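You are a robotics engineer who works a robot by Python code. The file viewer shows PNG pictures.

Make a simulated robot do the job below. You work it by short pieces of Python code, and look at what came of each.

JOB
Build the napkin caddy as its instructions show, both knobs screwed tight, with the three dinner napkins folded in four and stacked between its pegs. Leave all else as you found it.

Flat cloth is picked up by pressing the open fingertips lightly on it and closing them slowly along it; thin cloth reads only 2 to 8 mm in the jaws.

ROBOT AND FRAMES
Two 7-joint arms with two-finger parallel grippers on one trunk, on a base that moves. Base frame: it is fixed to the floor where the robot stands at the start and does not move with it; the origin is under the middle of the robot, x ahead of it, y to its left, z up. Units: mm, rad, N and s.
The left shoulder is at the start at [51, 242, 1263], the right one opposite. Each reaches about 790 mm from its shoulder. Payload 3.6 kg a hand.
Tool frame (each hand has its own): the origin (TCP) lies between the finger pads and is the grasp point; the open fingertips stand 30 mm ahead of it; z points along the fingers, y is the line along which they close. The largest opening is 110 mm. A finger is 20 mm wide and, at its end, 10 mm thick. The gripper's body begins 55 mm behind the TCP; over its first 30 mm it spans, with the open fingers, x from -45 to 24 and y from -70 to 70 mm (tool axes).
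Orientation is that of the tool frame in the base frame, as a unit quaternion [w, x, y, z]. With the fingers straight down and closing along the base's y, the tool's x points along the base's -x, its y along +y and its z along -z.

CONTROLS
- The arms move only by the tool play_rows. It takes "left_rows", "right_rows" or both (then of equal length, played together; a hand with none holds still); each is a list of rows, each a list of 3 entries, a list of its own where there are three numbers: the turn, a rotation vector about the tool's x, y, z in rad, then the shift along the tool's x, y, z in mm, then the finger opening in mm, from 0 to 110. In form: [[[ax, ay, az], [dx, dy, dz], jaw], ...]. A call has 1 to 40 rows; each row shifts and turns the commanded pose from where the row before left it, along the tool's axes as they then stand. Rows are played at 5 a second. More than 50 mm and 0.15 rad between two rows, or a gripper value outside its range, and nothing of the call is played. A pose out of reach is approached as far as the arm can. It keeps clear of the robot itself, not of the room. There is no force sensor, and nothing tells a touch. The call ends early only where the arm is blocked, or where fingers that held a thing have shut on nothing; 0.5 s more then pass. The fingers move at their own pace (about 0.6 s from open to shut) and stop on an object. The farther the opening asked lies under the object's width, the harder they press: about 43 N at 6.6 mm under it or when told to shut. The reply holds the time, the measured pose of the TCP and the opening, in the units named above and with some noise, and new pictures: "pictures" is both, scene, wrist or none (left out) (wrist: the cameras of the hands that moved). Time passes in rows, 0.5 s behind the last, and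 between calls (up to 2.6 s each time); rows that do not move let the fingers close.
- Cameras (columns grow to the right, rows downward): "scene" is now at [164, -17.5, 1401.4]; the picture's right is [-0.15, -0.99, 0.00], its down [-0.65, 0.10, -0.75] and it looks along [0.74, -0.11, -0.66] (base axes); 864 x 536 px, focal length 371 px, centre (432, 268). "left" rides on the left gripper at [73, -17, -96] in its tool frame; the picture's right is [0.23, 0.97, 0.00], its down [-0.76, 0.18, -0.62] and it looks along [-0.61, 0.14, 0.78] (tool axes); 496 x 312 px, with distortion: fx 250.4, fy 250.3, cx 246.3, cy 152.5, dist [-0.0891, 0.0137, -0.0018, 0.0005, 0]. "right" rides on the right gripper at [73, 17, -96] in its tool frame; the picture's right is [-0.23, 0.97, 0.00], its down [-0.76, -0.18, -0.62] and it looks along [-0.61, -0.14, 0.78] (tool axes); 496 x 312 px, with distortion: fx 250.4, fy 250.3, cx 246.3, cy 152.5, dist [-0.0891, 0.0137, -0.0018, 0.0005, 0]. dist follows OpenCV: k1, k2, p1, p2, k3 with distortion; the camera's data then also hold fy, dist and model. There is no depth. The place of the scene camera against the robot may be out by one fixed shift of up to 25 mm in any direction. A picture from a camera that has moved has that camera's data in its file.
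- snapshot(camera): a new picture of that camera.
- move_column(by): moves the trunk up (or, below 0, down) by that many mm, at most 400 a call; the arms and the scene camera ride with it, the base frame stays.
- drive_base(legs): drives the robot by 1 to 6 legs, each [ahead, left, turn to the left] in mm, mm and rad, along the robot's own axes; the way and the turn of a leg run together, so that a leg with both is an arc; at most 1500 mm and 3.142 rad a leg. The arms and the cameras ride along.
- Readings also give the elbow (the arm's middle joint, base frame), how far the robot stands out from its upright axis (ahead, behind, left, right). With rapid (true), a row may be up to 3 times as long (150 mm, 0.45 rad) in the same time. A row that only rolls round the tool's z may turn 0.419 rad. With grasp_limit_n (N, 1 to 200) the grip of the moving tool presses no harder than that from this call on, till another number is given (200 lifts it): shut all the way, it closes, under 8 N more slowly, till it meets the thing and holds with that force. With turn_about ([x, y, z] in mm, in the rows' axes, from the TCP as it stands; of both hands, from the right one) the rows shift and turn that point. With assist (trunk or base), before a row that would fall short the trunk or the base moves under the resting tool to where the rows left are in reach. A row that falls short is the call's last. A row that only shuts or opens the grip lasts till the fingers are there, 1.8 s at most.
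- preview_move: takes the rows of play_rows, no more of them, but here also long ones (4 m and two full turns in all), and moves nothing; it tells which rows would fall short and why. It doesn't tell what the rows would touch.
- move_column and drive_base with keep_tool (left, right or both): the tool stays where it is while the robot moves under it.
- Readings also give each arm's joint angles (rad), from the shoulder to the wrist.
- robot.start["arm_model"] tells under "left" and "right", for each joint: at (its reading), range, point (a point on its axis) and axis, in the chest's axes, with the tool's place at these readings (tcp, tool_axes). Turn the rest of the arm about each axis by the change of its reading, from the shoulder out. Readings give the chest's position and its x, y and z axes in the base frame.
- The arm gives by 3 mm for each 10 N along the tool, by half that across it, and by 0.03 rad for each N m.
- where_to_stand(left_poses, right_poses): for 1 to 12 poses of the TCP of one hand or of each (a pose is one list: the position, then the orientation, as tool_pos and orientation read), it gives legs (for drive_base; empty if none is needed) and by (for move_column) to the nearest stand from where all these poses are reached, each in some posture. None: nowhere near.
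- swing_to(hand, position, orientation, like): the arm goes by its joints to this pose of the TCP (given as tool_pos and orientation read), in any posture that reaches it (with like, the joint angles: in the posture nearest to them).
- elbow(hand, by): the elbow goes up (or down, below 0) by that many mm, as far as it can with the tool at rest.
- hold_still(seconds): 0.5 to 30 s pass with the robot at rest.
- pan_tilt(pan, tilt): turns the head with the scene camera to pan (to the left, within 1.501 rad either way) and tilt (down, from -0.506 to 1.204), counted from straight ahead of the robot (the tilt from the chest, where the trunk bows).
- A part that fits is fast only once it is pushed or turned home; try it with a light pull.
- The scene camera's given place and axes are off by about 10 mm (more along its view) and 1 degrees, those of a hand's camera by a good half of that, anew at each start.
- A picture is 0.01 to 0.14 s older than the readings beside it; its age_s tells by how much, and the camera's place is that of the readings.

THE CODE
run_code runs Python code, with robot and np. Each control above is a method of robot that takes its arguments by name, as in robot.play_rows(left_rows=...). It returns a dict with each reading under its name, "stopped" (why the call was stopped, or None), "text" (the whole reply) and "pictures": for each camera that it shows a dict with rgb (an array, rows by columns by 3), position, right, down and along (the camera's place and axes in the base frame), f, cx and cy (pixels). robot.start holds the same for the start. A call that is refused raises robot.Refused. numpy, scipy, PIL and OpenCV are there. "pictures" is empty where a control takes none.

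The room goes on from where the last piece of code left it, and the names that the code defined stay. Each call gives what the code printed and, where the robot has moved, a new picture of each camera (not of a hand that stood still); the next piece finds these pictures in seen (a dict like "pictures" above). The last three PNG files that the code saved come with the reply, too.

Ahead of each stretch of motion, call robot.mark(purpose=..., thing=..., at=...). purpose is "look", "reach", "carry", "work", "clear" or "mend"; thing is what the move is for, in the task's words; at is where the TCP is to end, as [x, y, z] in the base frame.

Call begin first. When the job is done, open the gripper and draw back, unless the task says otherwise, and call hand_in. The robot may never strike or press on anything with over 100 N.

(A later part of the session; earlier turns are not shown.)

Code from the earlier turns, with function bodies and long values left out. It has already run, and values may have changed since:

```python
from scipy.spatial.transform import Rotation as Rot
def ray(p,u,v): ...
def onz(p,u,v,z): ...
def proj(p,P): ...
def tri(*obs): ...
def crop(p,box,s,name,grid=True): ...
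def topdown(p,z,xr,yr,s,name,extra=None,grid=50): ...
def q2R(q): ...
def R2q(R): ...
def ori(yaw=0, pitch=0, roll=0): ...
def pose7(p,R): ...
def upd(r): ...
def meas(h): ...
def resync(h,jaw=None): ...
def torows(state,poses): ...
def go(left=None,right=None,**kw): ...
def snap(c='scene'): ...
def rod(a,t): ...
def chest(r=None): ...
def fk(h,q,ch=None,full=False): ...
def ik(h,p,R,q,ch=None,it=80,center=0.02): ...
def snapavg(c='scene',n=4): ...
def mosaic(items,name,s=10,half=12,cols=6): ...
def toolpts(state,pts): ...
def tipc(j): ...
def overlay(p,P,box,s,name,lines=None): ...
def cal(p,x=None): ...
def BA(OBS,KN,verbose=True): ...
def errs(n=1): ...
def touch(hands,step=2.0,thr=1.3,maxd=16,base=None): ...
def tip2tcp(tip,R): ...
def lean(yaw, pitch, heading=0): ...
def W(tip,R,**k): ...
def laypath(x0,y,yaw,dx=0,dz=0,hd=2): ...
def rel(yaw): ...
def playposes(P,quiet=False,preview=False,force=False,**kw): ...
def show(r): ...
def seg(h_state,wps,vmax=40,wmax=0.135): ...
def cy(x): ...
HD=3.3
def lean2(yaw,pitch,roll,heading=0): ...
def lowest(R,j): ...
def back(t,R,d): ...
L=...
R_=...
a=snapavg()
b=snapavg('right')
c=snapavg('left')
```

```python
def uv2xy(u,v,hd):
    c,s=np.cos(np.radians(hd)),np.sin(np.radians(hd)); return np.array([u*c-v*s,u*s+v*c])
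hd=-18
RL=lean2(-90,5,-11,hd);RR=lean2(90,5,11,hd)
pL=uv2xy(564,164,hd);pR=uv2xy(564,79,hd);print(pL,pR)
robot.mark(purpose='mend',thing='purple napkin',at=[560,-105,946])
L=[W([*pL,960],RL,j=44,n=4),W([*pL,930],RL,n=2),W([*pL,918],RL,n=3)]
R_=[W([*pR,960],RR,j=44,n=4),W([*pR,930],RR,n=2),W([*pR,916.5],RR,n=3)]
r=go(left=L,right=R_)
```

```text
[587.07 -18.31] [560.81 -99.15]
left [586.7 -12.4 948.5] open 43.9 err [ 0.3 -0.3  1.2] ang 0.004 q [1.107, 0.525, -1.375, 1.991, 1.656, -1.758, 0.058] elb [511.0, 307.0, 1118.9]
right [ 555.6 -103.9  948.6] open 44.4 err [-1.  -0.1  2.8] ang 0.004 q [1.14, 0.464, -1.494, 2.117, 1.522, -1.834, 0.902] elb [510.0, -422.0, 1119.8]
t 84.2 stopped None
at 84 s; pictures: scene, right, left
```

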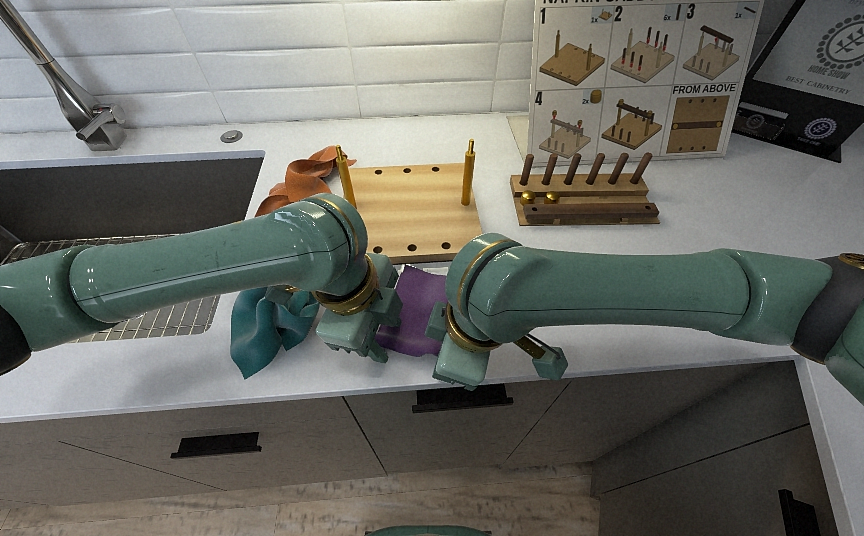

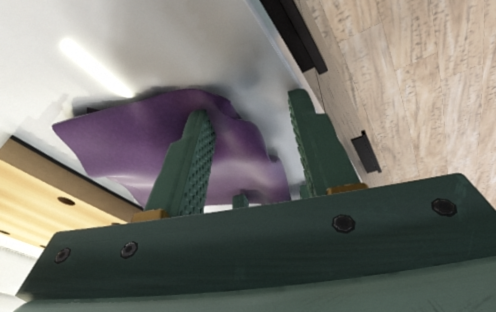

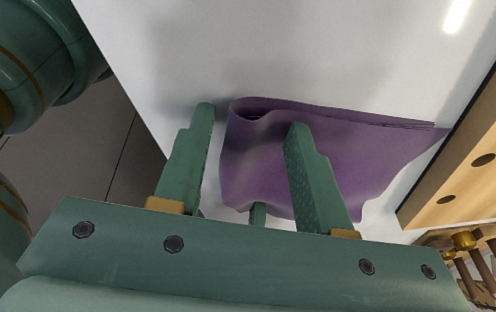

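```python
robot.mark(purpose='mend',thing='purple napkin',at=[575,-110,947])
du=np.r_[uv2xy(20,0,hd),0]
r=go(left=[dict(d=du,j=4,n=7),dict(j=0,n=1)],right=[dict(d=du+[0,0,0.8],j=4,n=7),dict(j=0,n=1)])
```

```text
left [604.6 -18.3 948.6] open 6.2 err [-0.8 -0.   1.3] ang 0.007 q [1.121, 0.494, -1.365, 1.922, 1.663, -1.752, 0.014] elb [516.0, 298.0, 1118.9]
right [ 576.1 -109.7  950.4] open 2.8 err [0.5 0.3 3.8] ang 0.011 q [1.136, 0.476, -1.454, 2.068, 1.534, -1.824, 0.824] elb [507.9, -425.0, 1119.9]
t 91.1 stopped None
at 91 s; pictures: scene, right, left
```

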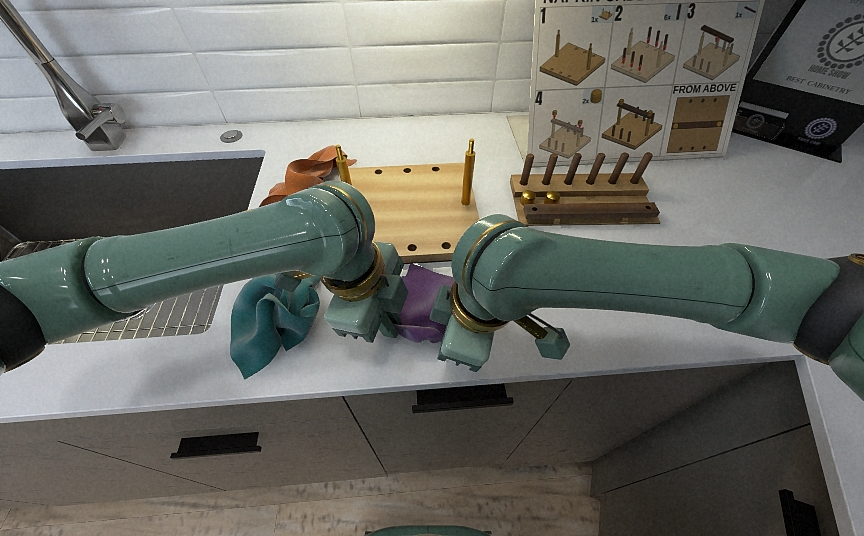

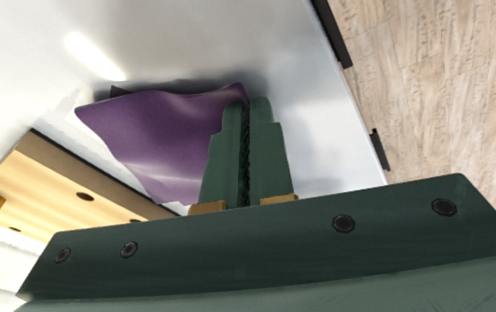

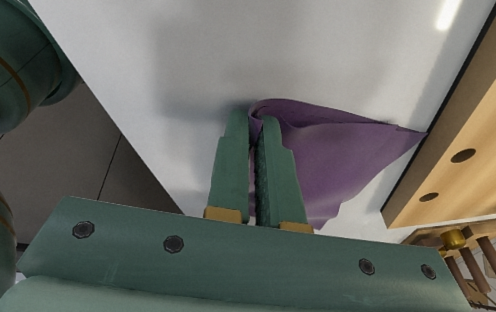

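```python
def form(c,hd,sep,pitch,roll=11):
    c=np.array(c,float); v=np.r_[uv2xy(0,1,hd),0]
    return W(c+v*sep/2+[0,0,0.7],lean2(-90,pitch,-roll,hd)),W(c-v*sep/2-[0,0,0.7],lean2(90,pitch,roll,hd))
def formpath(items):
    L=[];R_=[]
    for it in items:
        c,hd_,sep,pt,n=it[:5]; a,b=form(c,hd_,sep,pt,*it[5:]); a['n']=b['n']=n; L.append(a);R_.append(b)
    return dict(left=L,right=R_)
c0=uv2xy(584,121.5,hd)
robot.mark(purpose='mend',thing='purple napkin',at=[660,-100,1090])
r=go(**formpath([([*c0,935],hd,85,5,2),([c0[0]+15,c0[1],995],-14,88,8,4),([665,-50,1065],HD,92,22,6)]))
a=snapavg();b=snapavg('right');c=snapavg('left')
crop(a,(340,170,500,310),8,'a.png');crop(b,(160,0,380,200),5,'b.png');crop(c,(140,0,360,200),5,'c.png')
```

```text
left [ 650.2   -0.5 1093.8] open 2.8 err [-0.8 -1.5  0.8] ang 0.004 q [1.456, 0.55, -1.335, 2.112, 1.723, -1.92, 0.576] elb [542.9, 313.9, 1213.0]
right [ 656.  -101.7 1093.1] open 2.5 err [-1.   0.6  1.5] ang 0.008 q [1.396, 0.447, -1.269, 2.019, 1.712, -1.929, 0.407] elb [540.9, -418.0, 1195.0]
t 93.9 stopped None
at 95 s; pictures: scene, right, left, a.png, b.png, c.png
```

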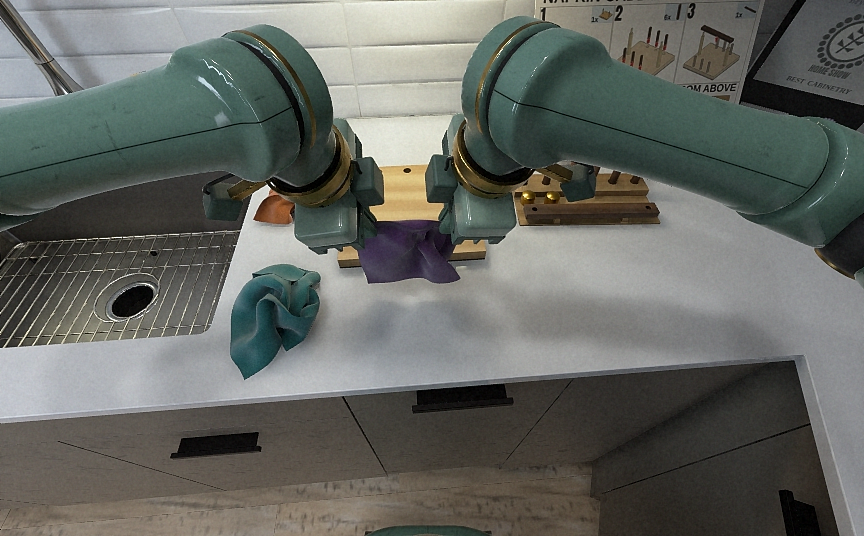

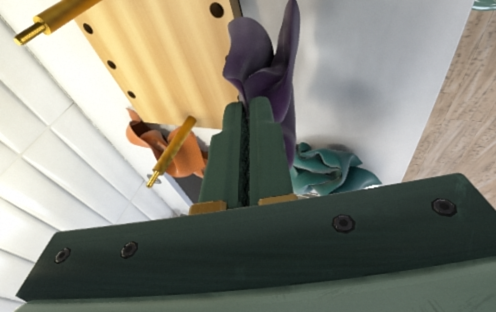

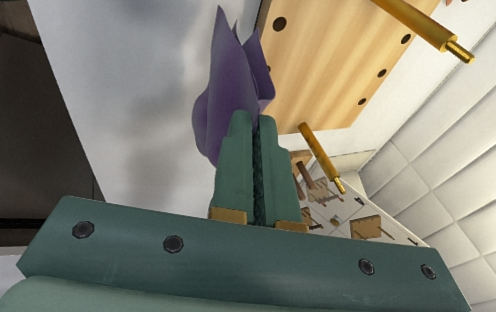

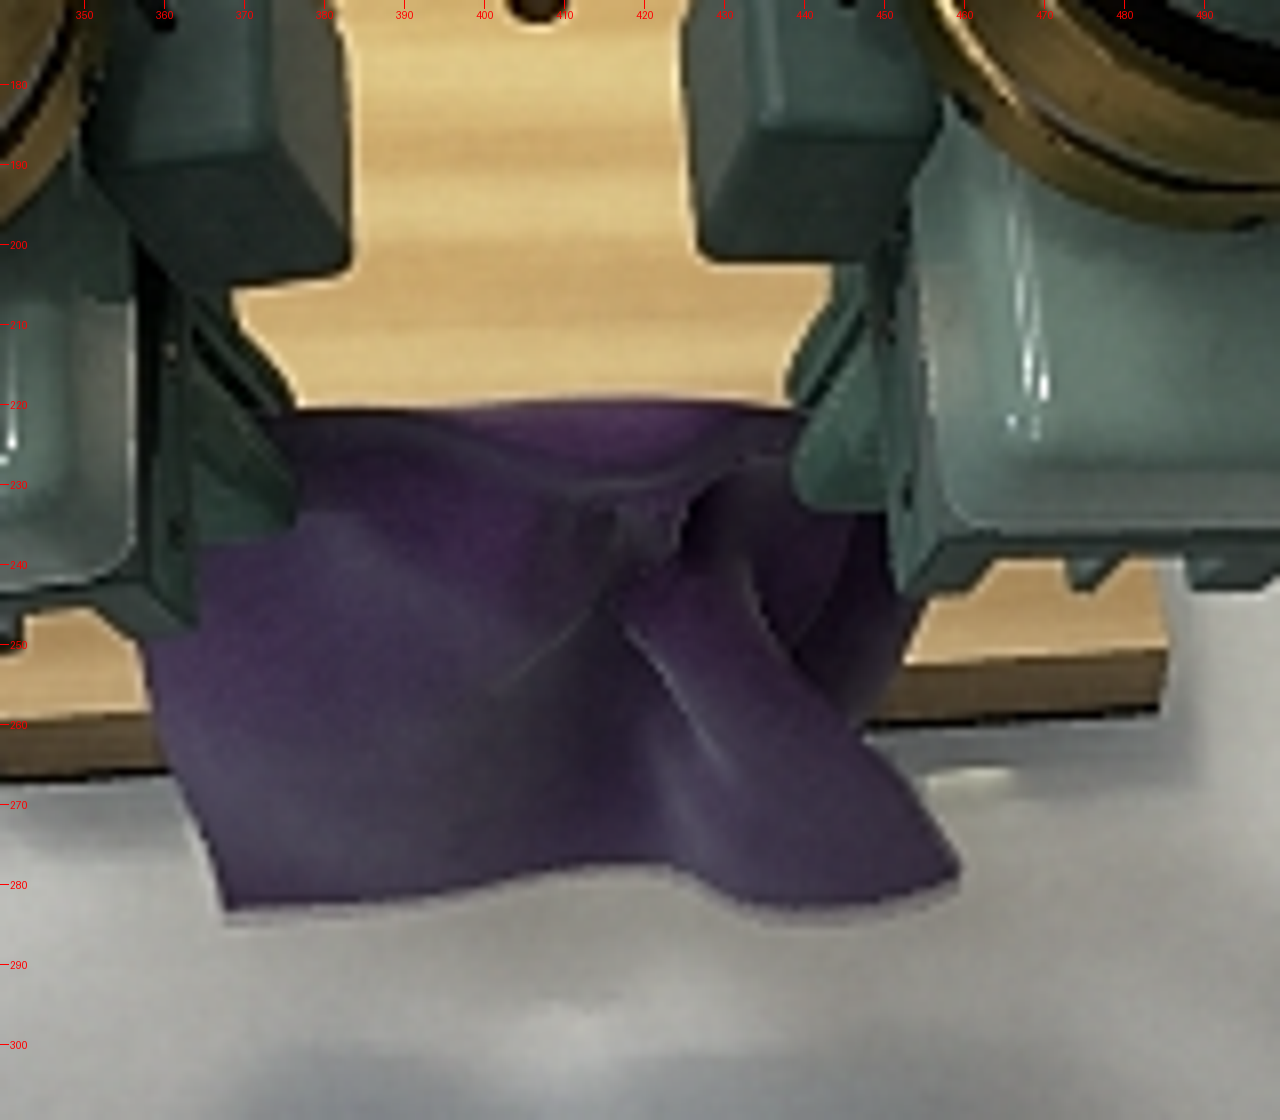

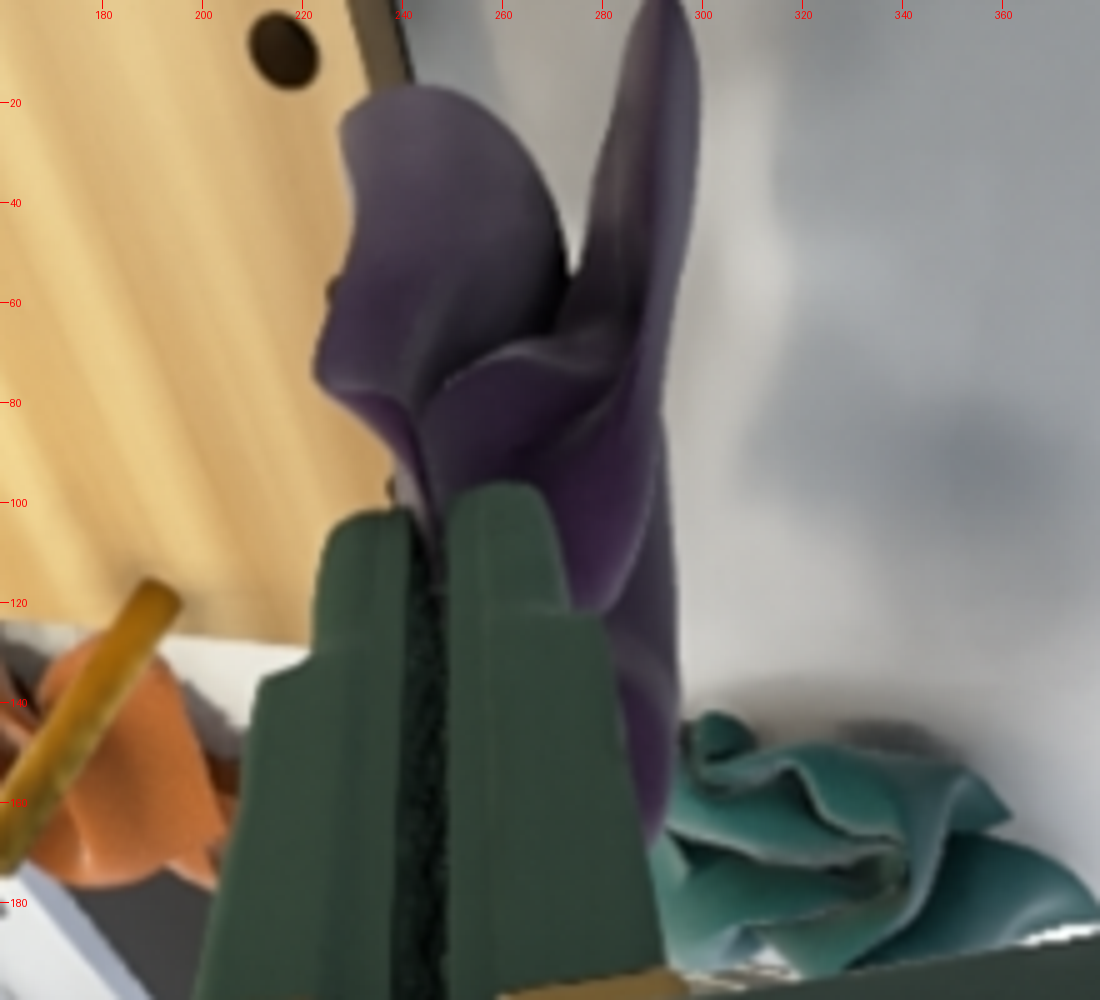

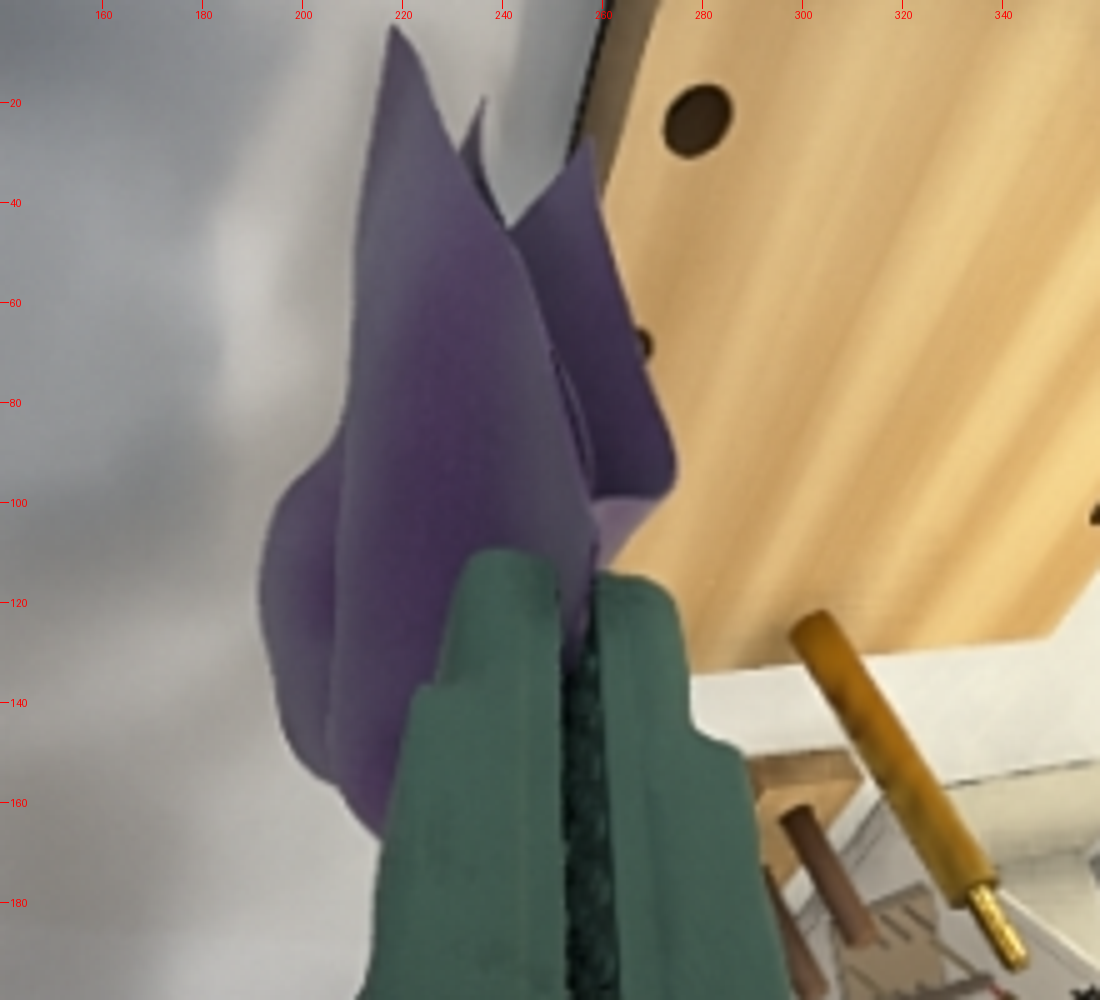

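```python
robot.mark(purpose='mend',thing='purple napkin',at=[570,-110,955])
H=-87
P=formpath([([640,-15,1055],-45,92,8,6),([618,20,1040],H,92,-3,5),([618,12,1020],H,92,-8,2),([619,-15,1003],H,92,-10,2),([620,-48,975],H,92,-10,3),([622,-82,945],H,92,-10,3),([623,-110,925],H,92,-10,3)])
pv=go(**P,preview=True)
if 'every' in pv['text']: r=go(**P)
```

```text
every row is in reach
left [ 674.8 -113.8  956.6] open 2.8 err [-0.1 -1.4  1.9] ang 0.005 q [1.274, -0.178, -1.33, 0.897, 1.997, -2.265, -1.203] elb [544.9, 92.0, 1155.9]
right [ 570.4 -118.3  954.7] open 2.3 err [-1.2 -0.5  1.4] ang 0.005 q [1.346, 0.524, -1.686, 2.138, 1.459, -1.583, 2.093] elb [524.0, -439.1, 1171.9]
t 100.2 stopped None
at 100 s; pictures: scene, right, left
```

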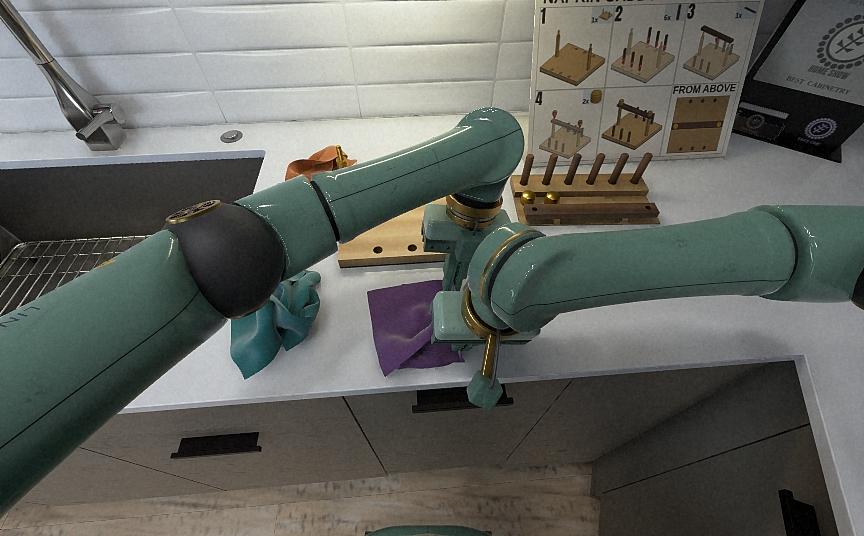

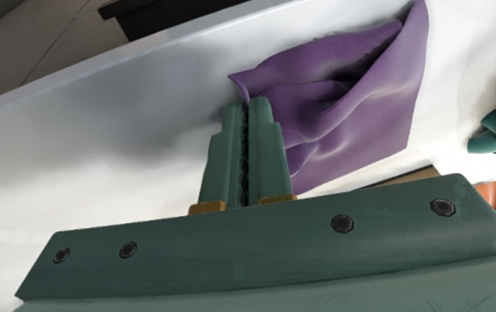

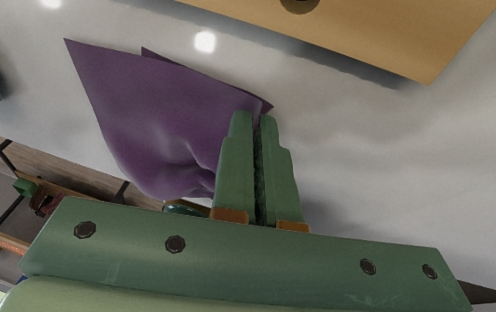

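```python
robot.mark(purpose='mend',thing='purple napkin',at=[565,-100,1030])
L=[dict(d=[0,-2,3],j=18,n=2),dict(d=[2,-8,35],j=26,n=2),W([680,-70,1010],lean2(-90,0,-11,H),j=36,n=3)]
R_=[dict(d=[0,-2,3],j=18,n=2),dict(d=[-2,-8,35],j=26,n=2),W([560,-130,1010],lean2(90,0,11,H),j=36,n=3)]
r=go(left=L,right=R_)
a=snapavg();b=snapavg('right');c=snapavg('left')
_=topdown(cal(a),918,(500,750),(-200,100),4,'a.png');crop(b,(150,0,450,200),5,'b.png');crop(c,(80,0,380,200),5,'c.png')
```

```text
left [ 685.2  -70.8 1040.8] open 35.9 err [-0.5 -1.1  1.4] ang 0.009 q [1.372, 0.079, -1.236, 1.25, 2.229, -2.327, -1.093] elb [567.0, 171.8, 1184.1]
right [ 553.4 -130.5 1040.2] open 36.3 err [-0.9 -0.2  0.8] ang 0.007 q [1.667, 0.449, -1.71, 2.243, 1.868, -1.805, 2.307] elb [547.9, -418.0, 1261.1]
t 102.1 stopped None
at 102 s; pictures: scene, right, left, a.png, b.png, c.png
```

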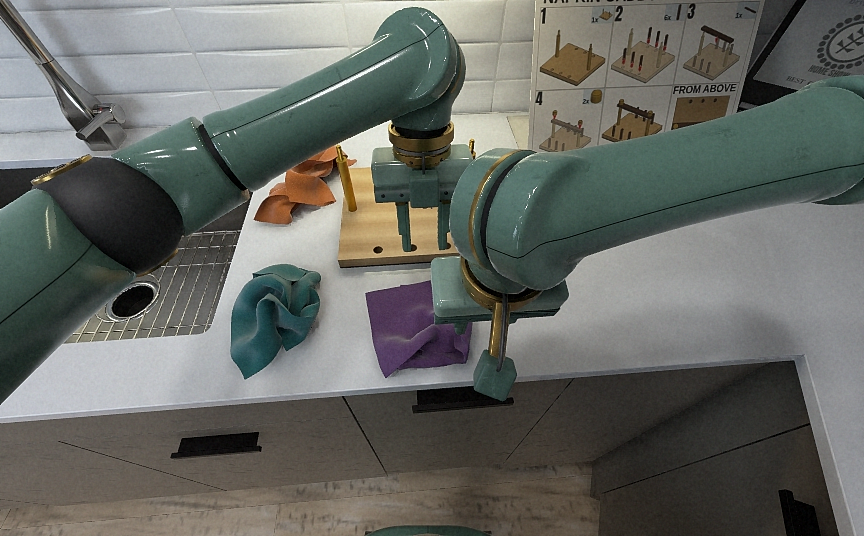

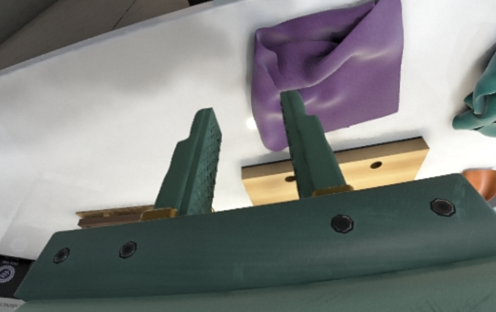

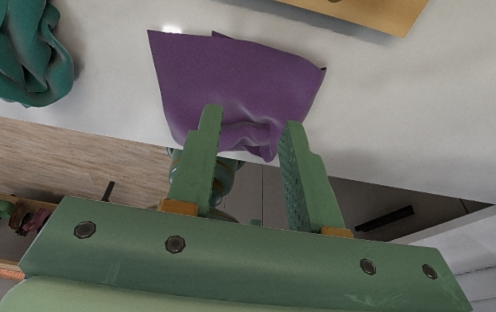

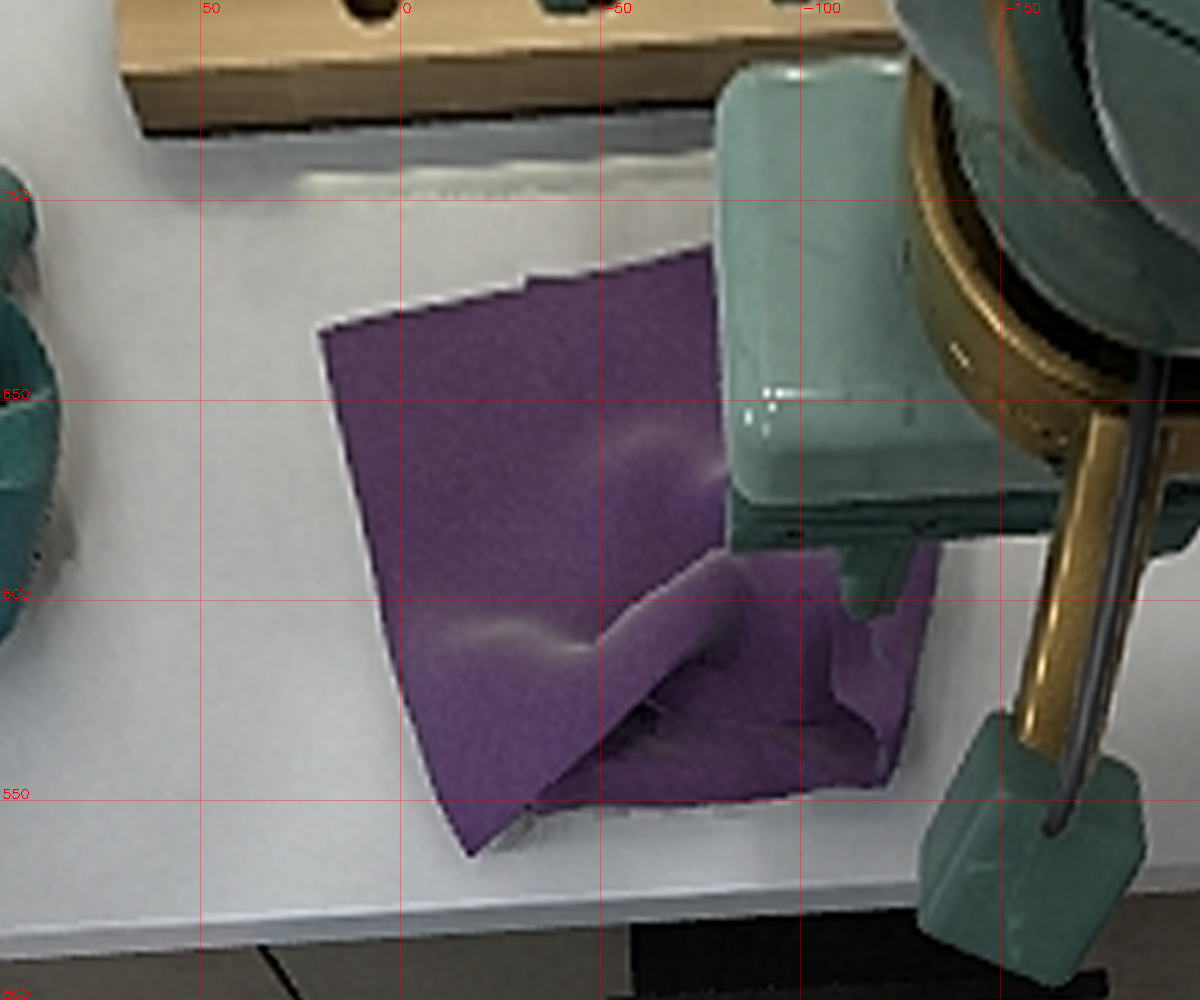

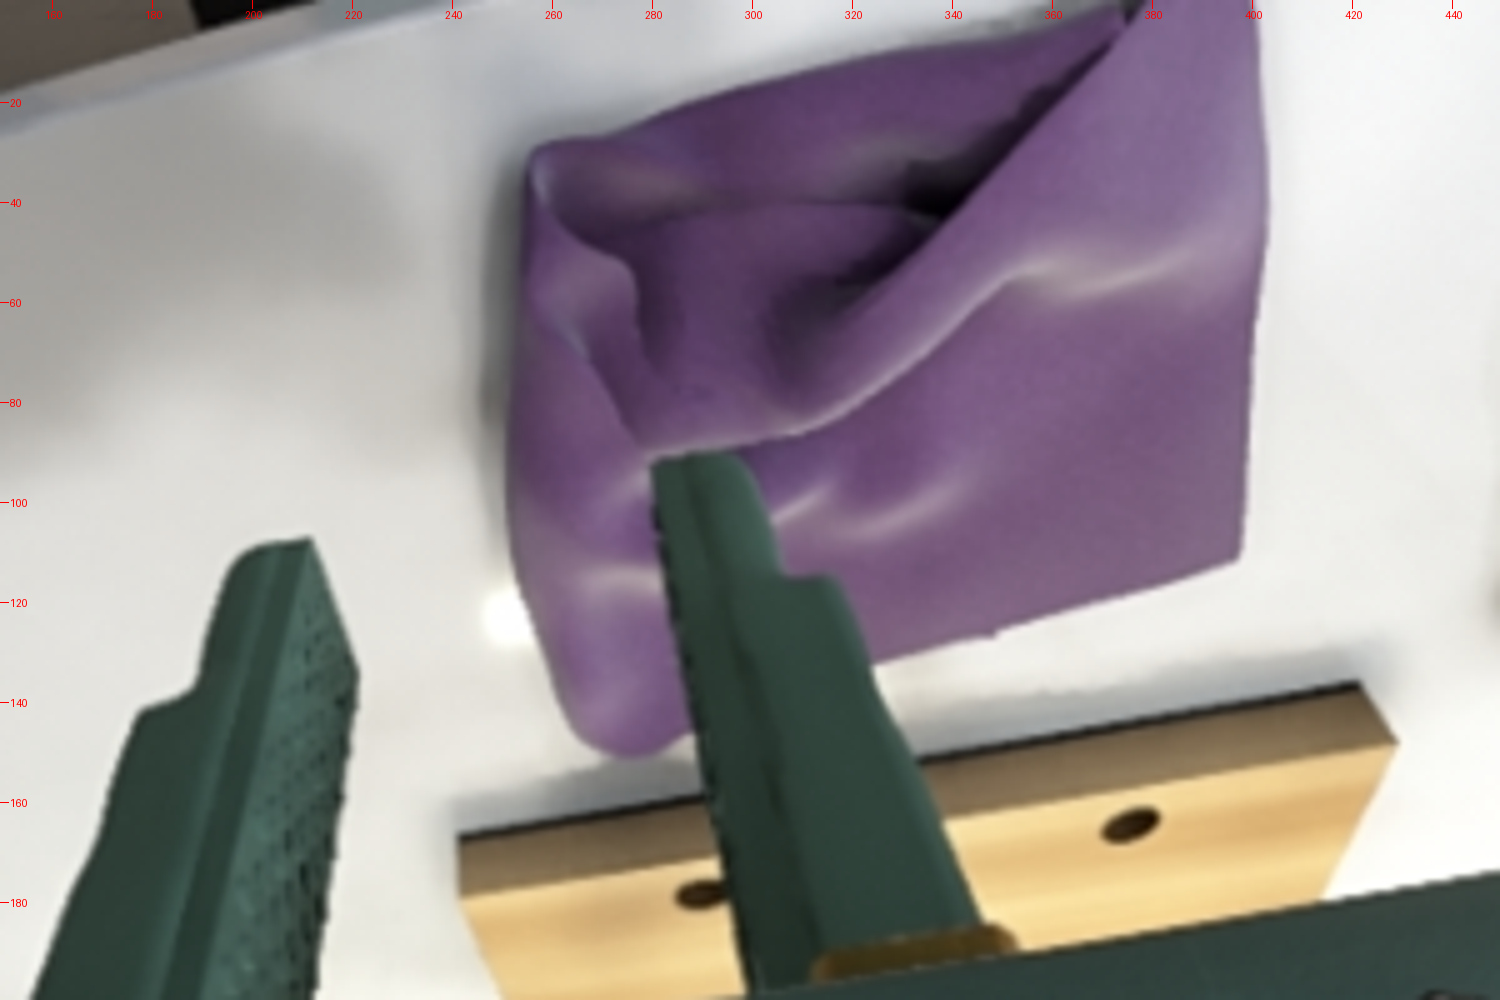

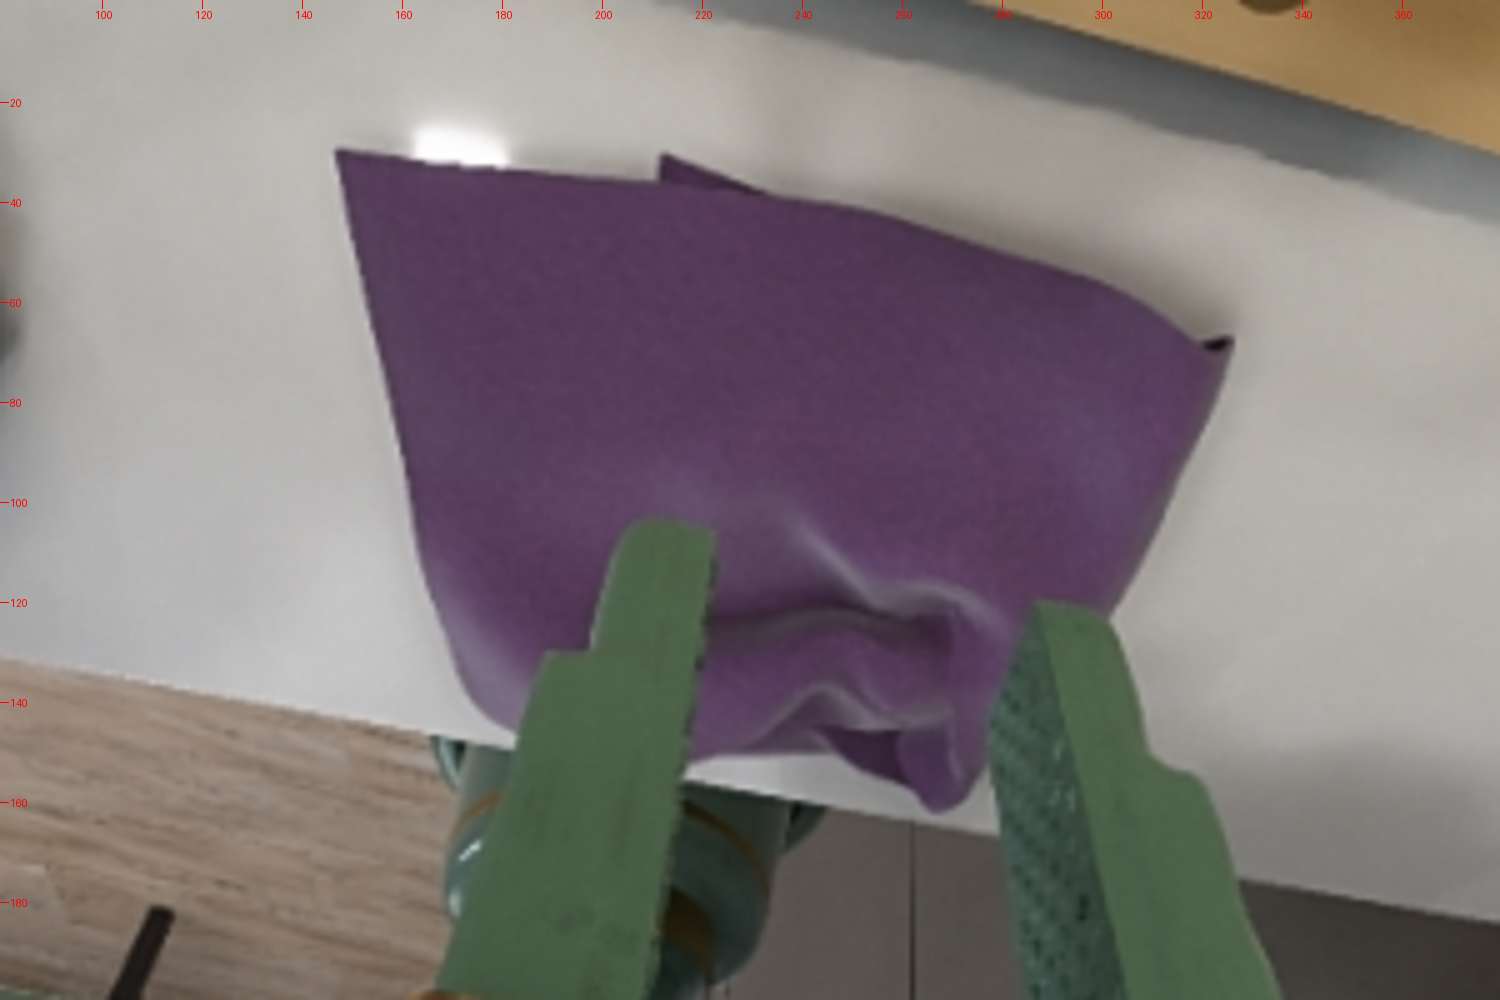

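```python
print(tri((cal(a),386.5,377),(cal(b),392,-10)) if False else '')
robot.mark(purpose='mend',thing='purple napkin',at=[603,-10,944])
L=[dict(p=[690,90,1060],R=ori(-150),j=20,n=6)]
R_=[dict(n=2),dict(p=[598,-18,990],R=ori(12),j=30,n=5),dict(p=[603,-10,956],n=2),dict(p=[603,-10,943.5],n=3)]
r=go(left=L,right=R_)
```

```text
left [ 689.5   88.7 1060.9] open 19.8 err [-0.5 -1.3  0.9] ang 0.005 q [1.381, 0.59, -1.23, 1.724, 2.162, -2.234, -0.737] elb [532.9, 326.0, 1197.1]
right [602.1 -10.  945.7] open 30.4 err [-0.9  0.   2.2] ang 0.007 q [1.393, 0.04, -1.674, 1.543, 1.845, -1.758, 1.85] elb [558.0, -291.9, 1176.9]
t 104.9 stopped None
at 105 s; pictures: scene, right, left
```

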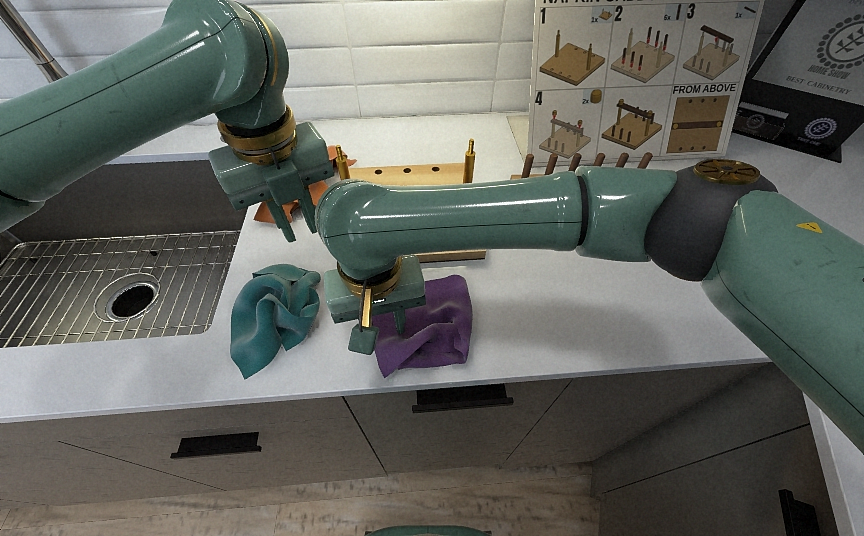

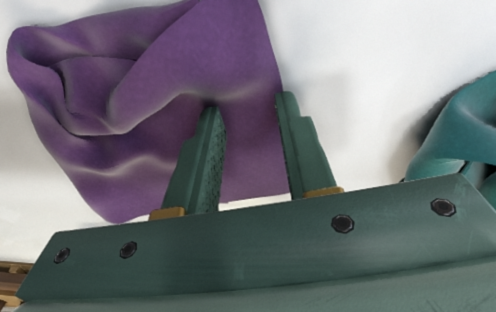

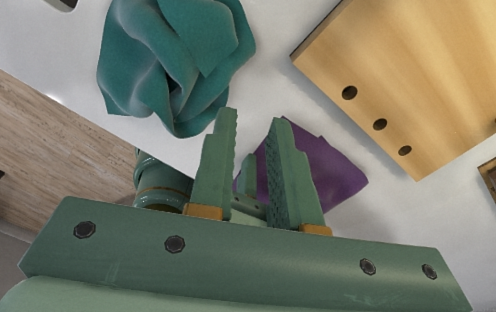

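```python
robot.mark(purpose='mend',thing='purple napkin',at=[607,-35,995])
r=go(right=[dict(d=[0,0,0.3],j=25,n=1),dict(d=[0,-2,0],j=5,n=4),dict(j=0,n=1),dict(p=[604,-16,965],n=2),dict(p=[607,-40,1000],R=ori(8),n=3)])
```

```text
left [ 689.9   88.6 1060.6] open 19.8 err [-0.1 -1.4  0.6] ang 0.005 q [1.381, 0.59, -1.23, 1.724, 2.162, -2.234, -0.737] elb [532.9, 326.1, 1196.0]
right [ 606.3  -41.  1000.7] open 6.2 err [-0.7 -1.   0.7] ang 0.006 q [1.524, 0.15, -1.646, 1.689, 1.984, -1.799, 1.951] elb [565.9, -327.4, 1218.0]
t 113.3 stopped None
at 113 s; pictures: scene, right
```

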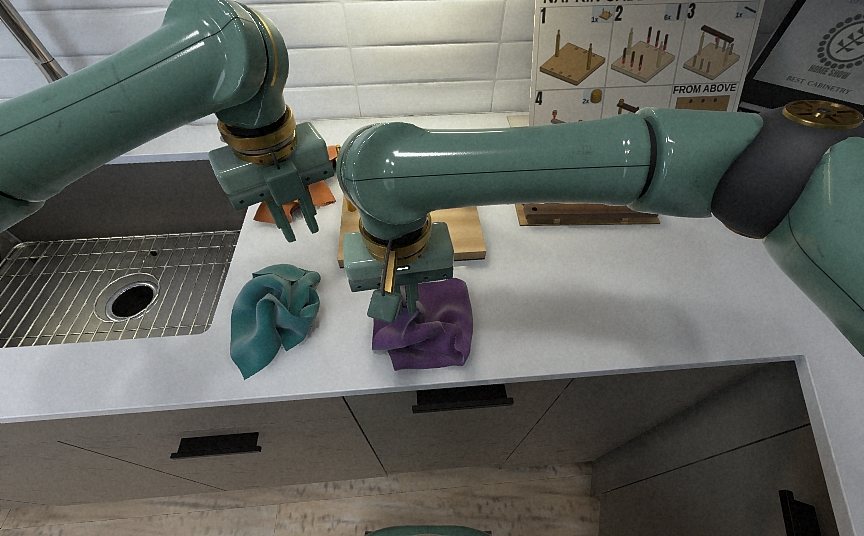

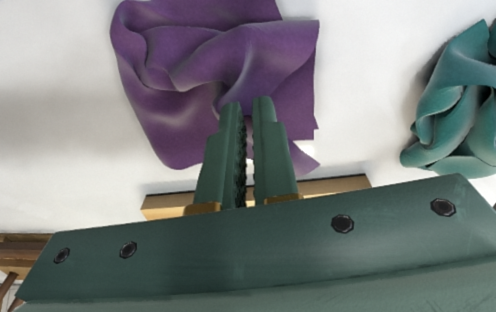

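```python
robot.mark(purpose='mend',thing='purple napkin',at=[606,-310,960])
r=go(right=[dict(p=[606,-85,1050],n=3),dict(p=[604,-150,1072],R=ori(4),n=3),dict(p=[602,-225,1045],n=3),dict(p=[602,-280,990],n=3),dict(p=[602,-312,960],n=3)])
a=snapavg();_=topdown(cal(a),916,(480,760),(-380,100),3,'a.png')
```

```text
left [ 689.9   88.6 1060.7] open 19.8 err [-0.1 -1.4  0.7] ang 0.005 q [1.379, 0.59, -1.23, 1.724, 2.159, -2.232, -0.738] elb [533.0, 326.0, 1197.1]
right [ 602.1 -312.7  961.6] open 6.2 err [ 0.1 -0.7  1.6] ang 0.005 q [1.354, 0.974, -1.58, 2.047, 1.817, -1.707, 1.527] elb [443.1, -549.0, 1203.0]
t 116.7 stopped None
at 117 s; pictures: scene, right, a.png
```

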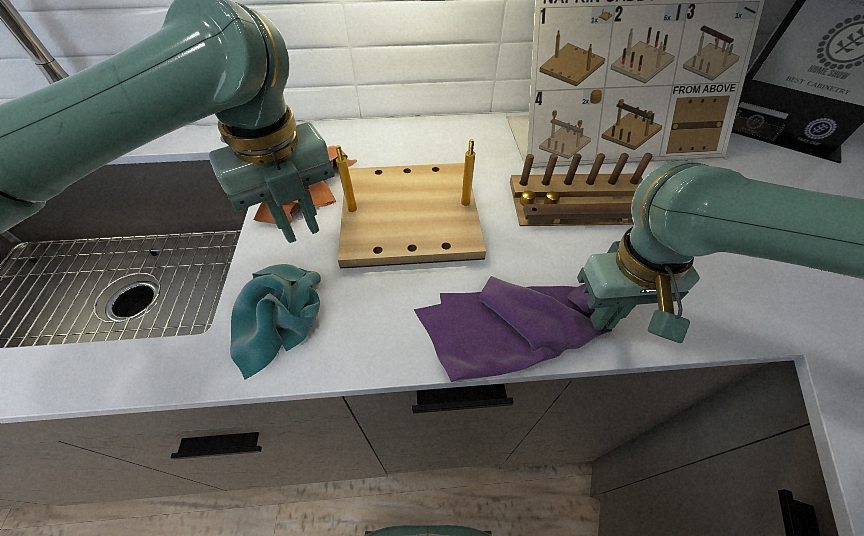

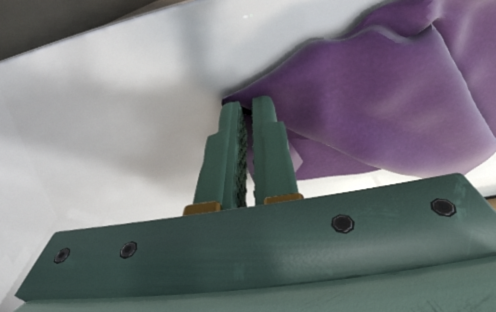

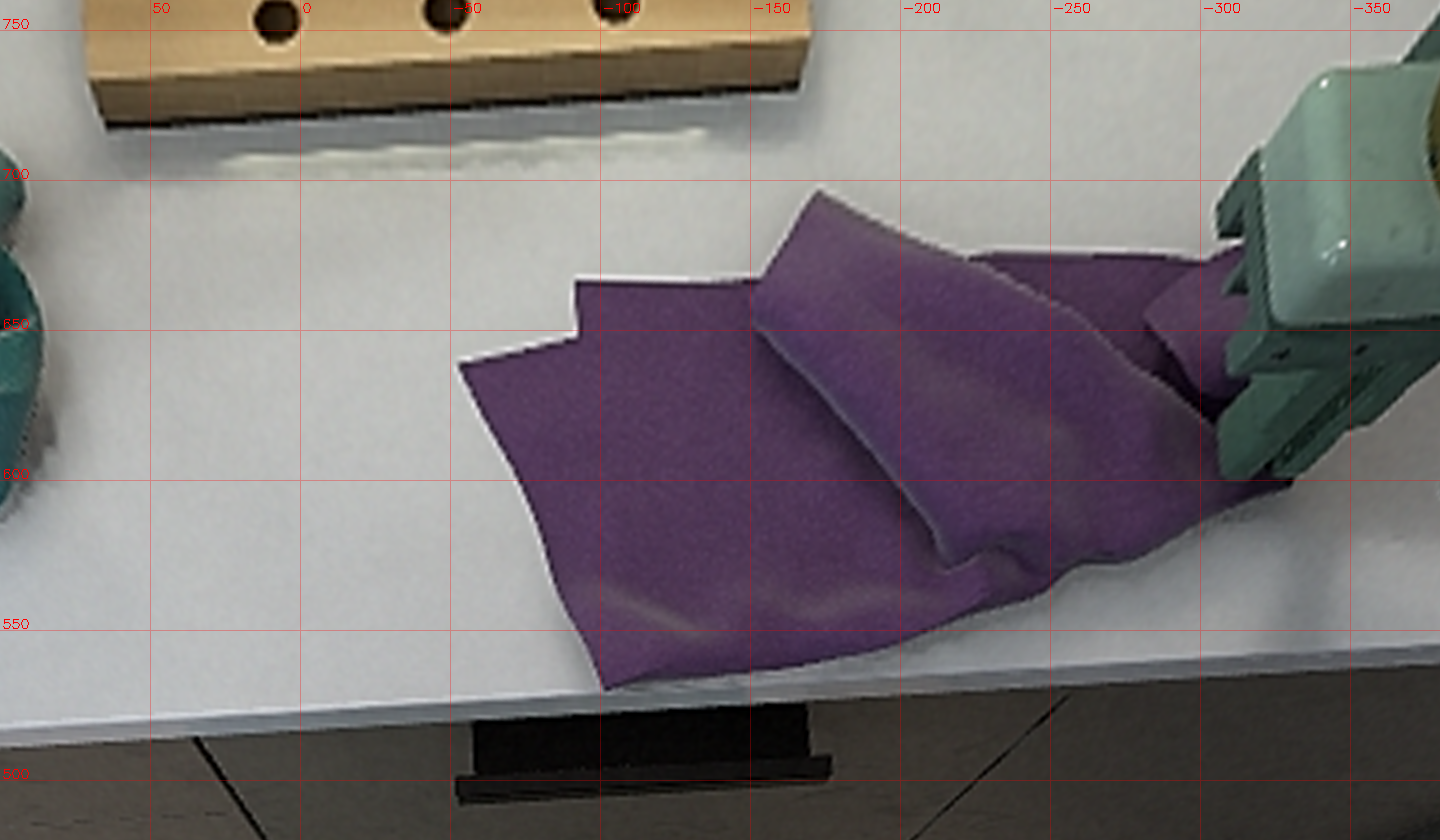

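```python
def axrot(ax,deg): 
    ax=np.array(ax,float); return Rot.from_rotvec(ax/np.linalg.norm(ax)*np.radians(deg))
robot.mark(purpose='mend',thing='purple napkin',at=[626,-77,944])
RA=axrot([-0.91,-0.41,0],1.5)*ori(-155.7)
print(RA.apply([0,15,0]))
pA=np.array([626.5,-77.5])
L=[dict(n=2),dict(p=[640,-55,1010],R=RA,j=28,n=5),W([*pA,930],RA,n=3),W([*pA,914.8],RA,n=3)]
R_=[dict(j=26,n=2),dict(d=[0,-6,35],n=2),dict(p=[640,-320,1040],R=ori(75),j=30,n=9)]
r=go(left=L,right=R_)
```

```text
[  6.17 -13.67   0.39]
left [626.2 -78.  946.5] open 26.9 err [ 0.  -1.2  1.7] ang 0.006 q [1.129, 0.176, -1.333, 1.616, 1.749, -2.077, -0.663] elb [537.1, 201.9, 1111.0]
right [ 639.8 -320.4 1042. ] open 29.2 err [-0.2 -0.4  2. ] ang 0.008 q [1.44, 0.946, -1.396, 1.957, 2.1, -1.974, 0.311] elb [455.0, -544.1, 1223.0]
t 120.3 stopped None
at 120 s; pictures: scene, right, left
```

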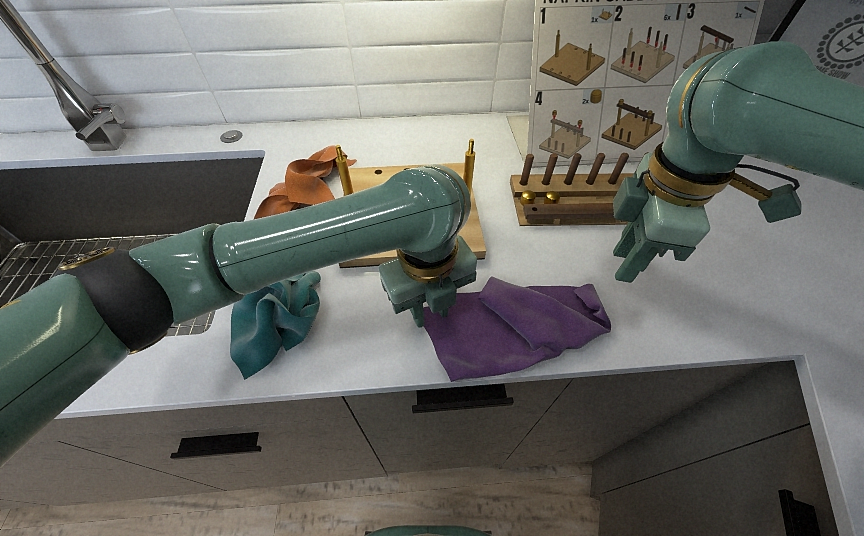

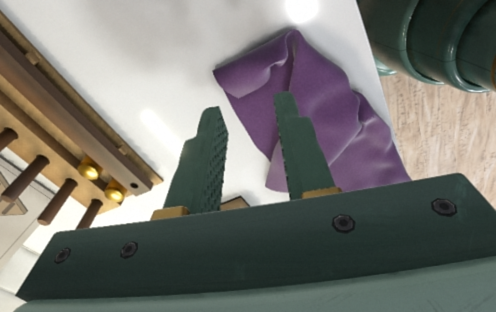

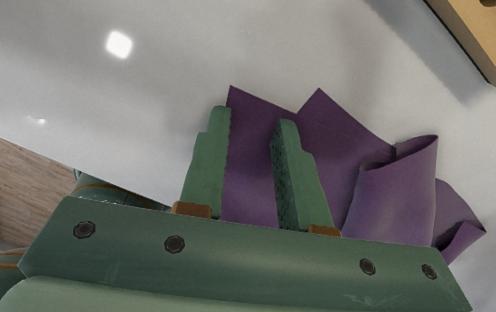

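```python
robot.mark(purpose='mend',thing='purple napkin',at=[545,-20,1030])
L=[dict(d=[0.5,-1,0],j=22,n=1),dict(d=[1,-2,0],j=4,n=4),dict(j=0,n=1)]
r=go(left=L,quiet=True); print(meas('left')[2])
if meas('left')[2]>0.6:
    r=go(left=[dict(p=[620,-76,965],n=2),W([585,-60,990],ori(-135),n=3),W([545,-25,1000],lean2(-105,0,-20),n=5)],right=[dict(n=3),dict(p=[650,-230,1030],R=ori(150),n=9)])
    a=snapavg();_=topdown(cal(a),914,(480,760),(-380,100),3,'a.png')
```

```text
0.0
at 122 s; pictures: scene, left
```

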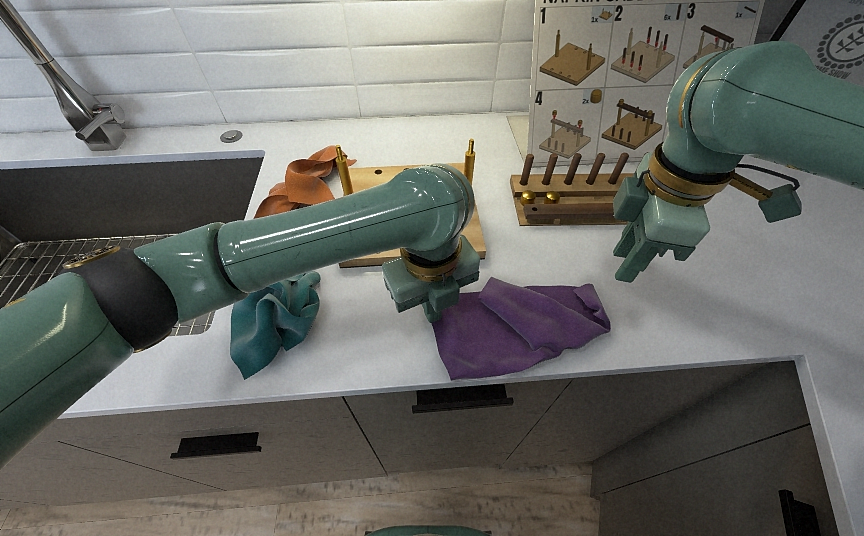

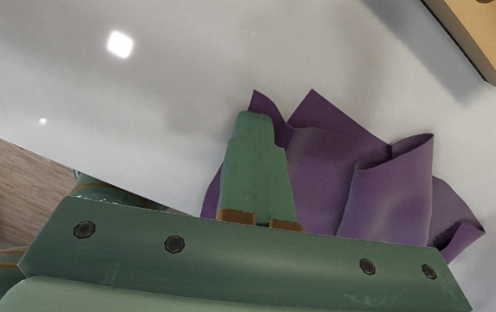

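```python
robot.mark(purpose='mend',thing='purple napkin',at=[631,-92,962])
r=go(left=[dict(d=[0,0,10],n=1),dict(p=[631,-90,964],R=ori(-155.7),j=34,n=2)])
c=snapavg('left');_=topdown(cal(c),914,(560,720),(-180,-20),6,'a.png',grid=20)
```

```text
left [630.4 -90.9 964.9] open 33.6 err [-0.6 -0.9  0.9] ang 0.009 q [1.19, 0.126, -1.346, 1.567, 1.827, -2.114, -0.63] elb [546.0, 186.0, 1126.9]
right [ 640.  -320.2 1041.8] open 29.2 err [ 0.  -0.2  1.8] ang 0.006 q [1.442, 0.946, -1.396, 1.957, 2.098, -1.974, 0.314] elb [455.0, -543.1, 1222.9]
t 123.3 stopped None
at 123 s; pictures: scene, left, a.png
```

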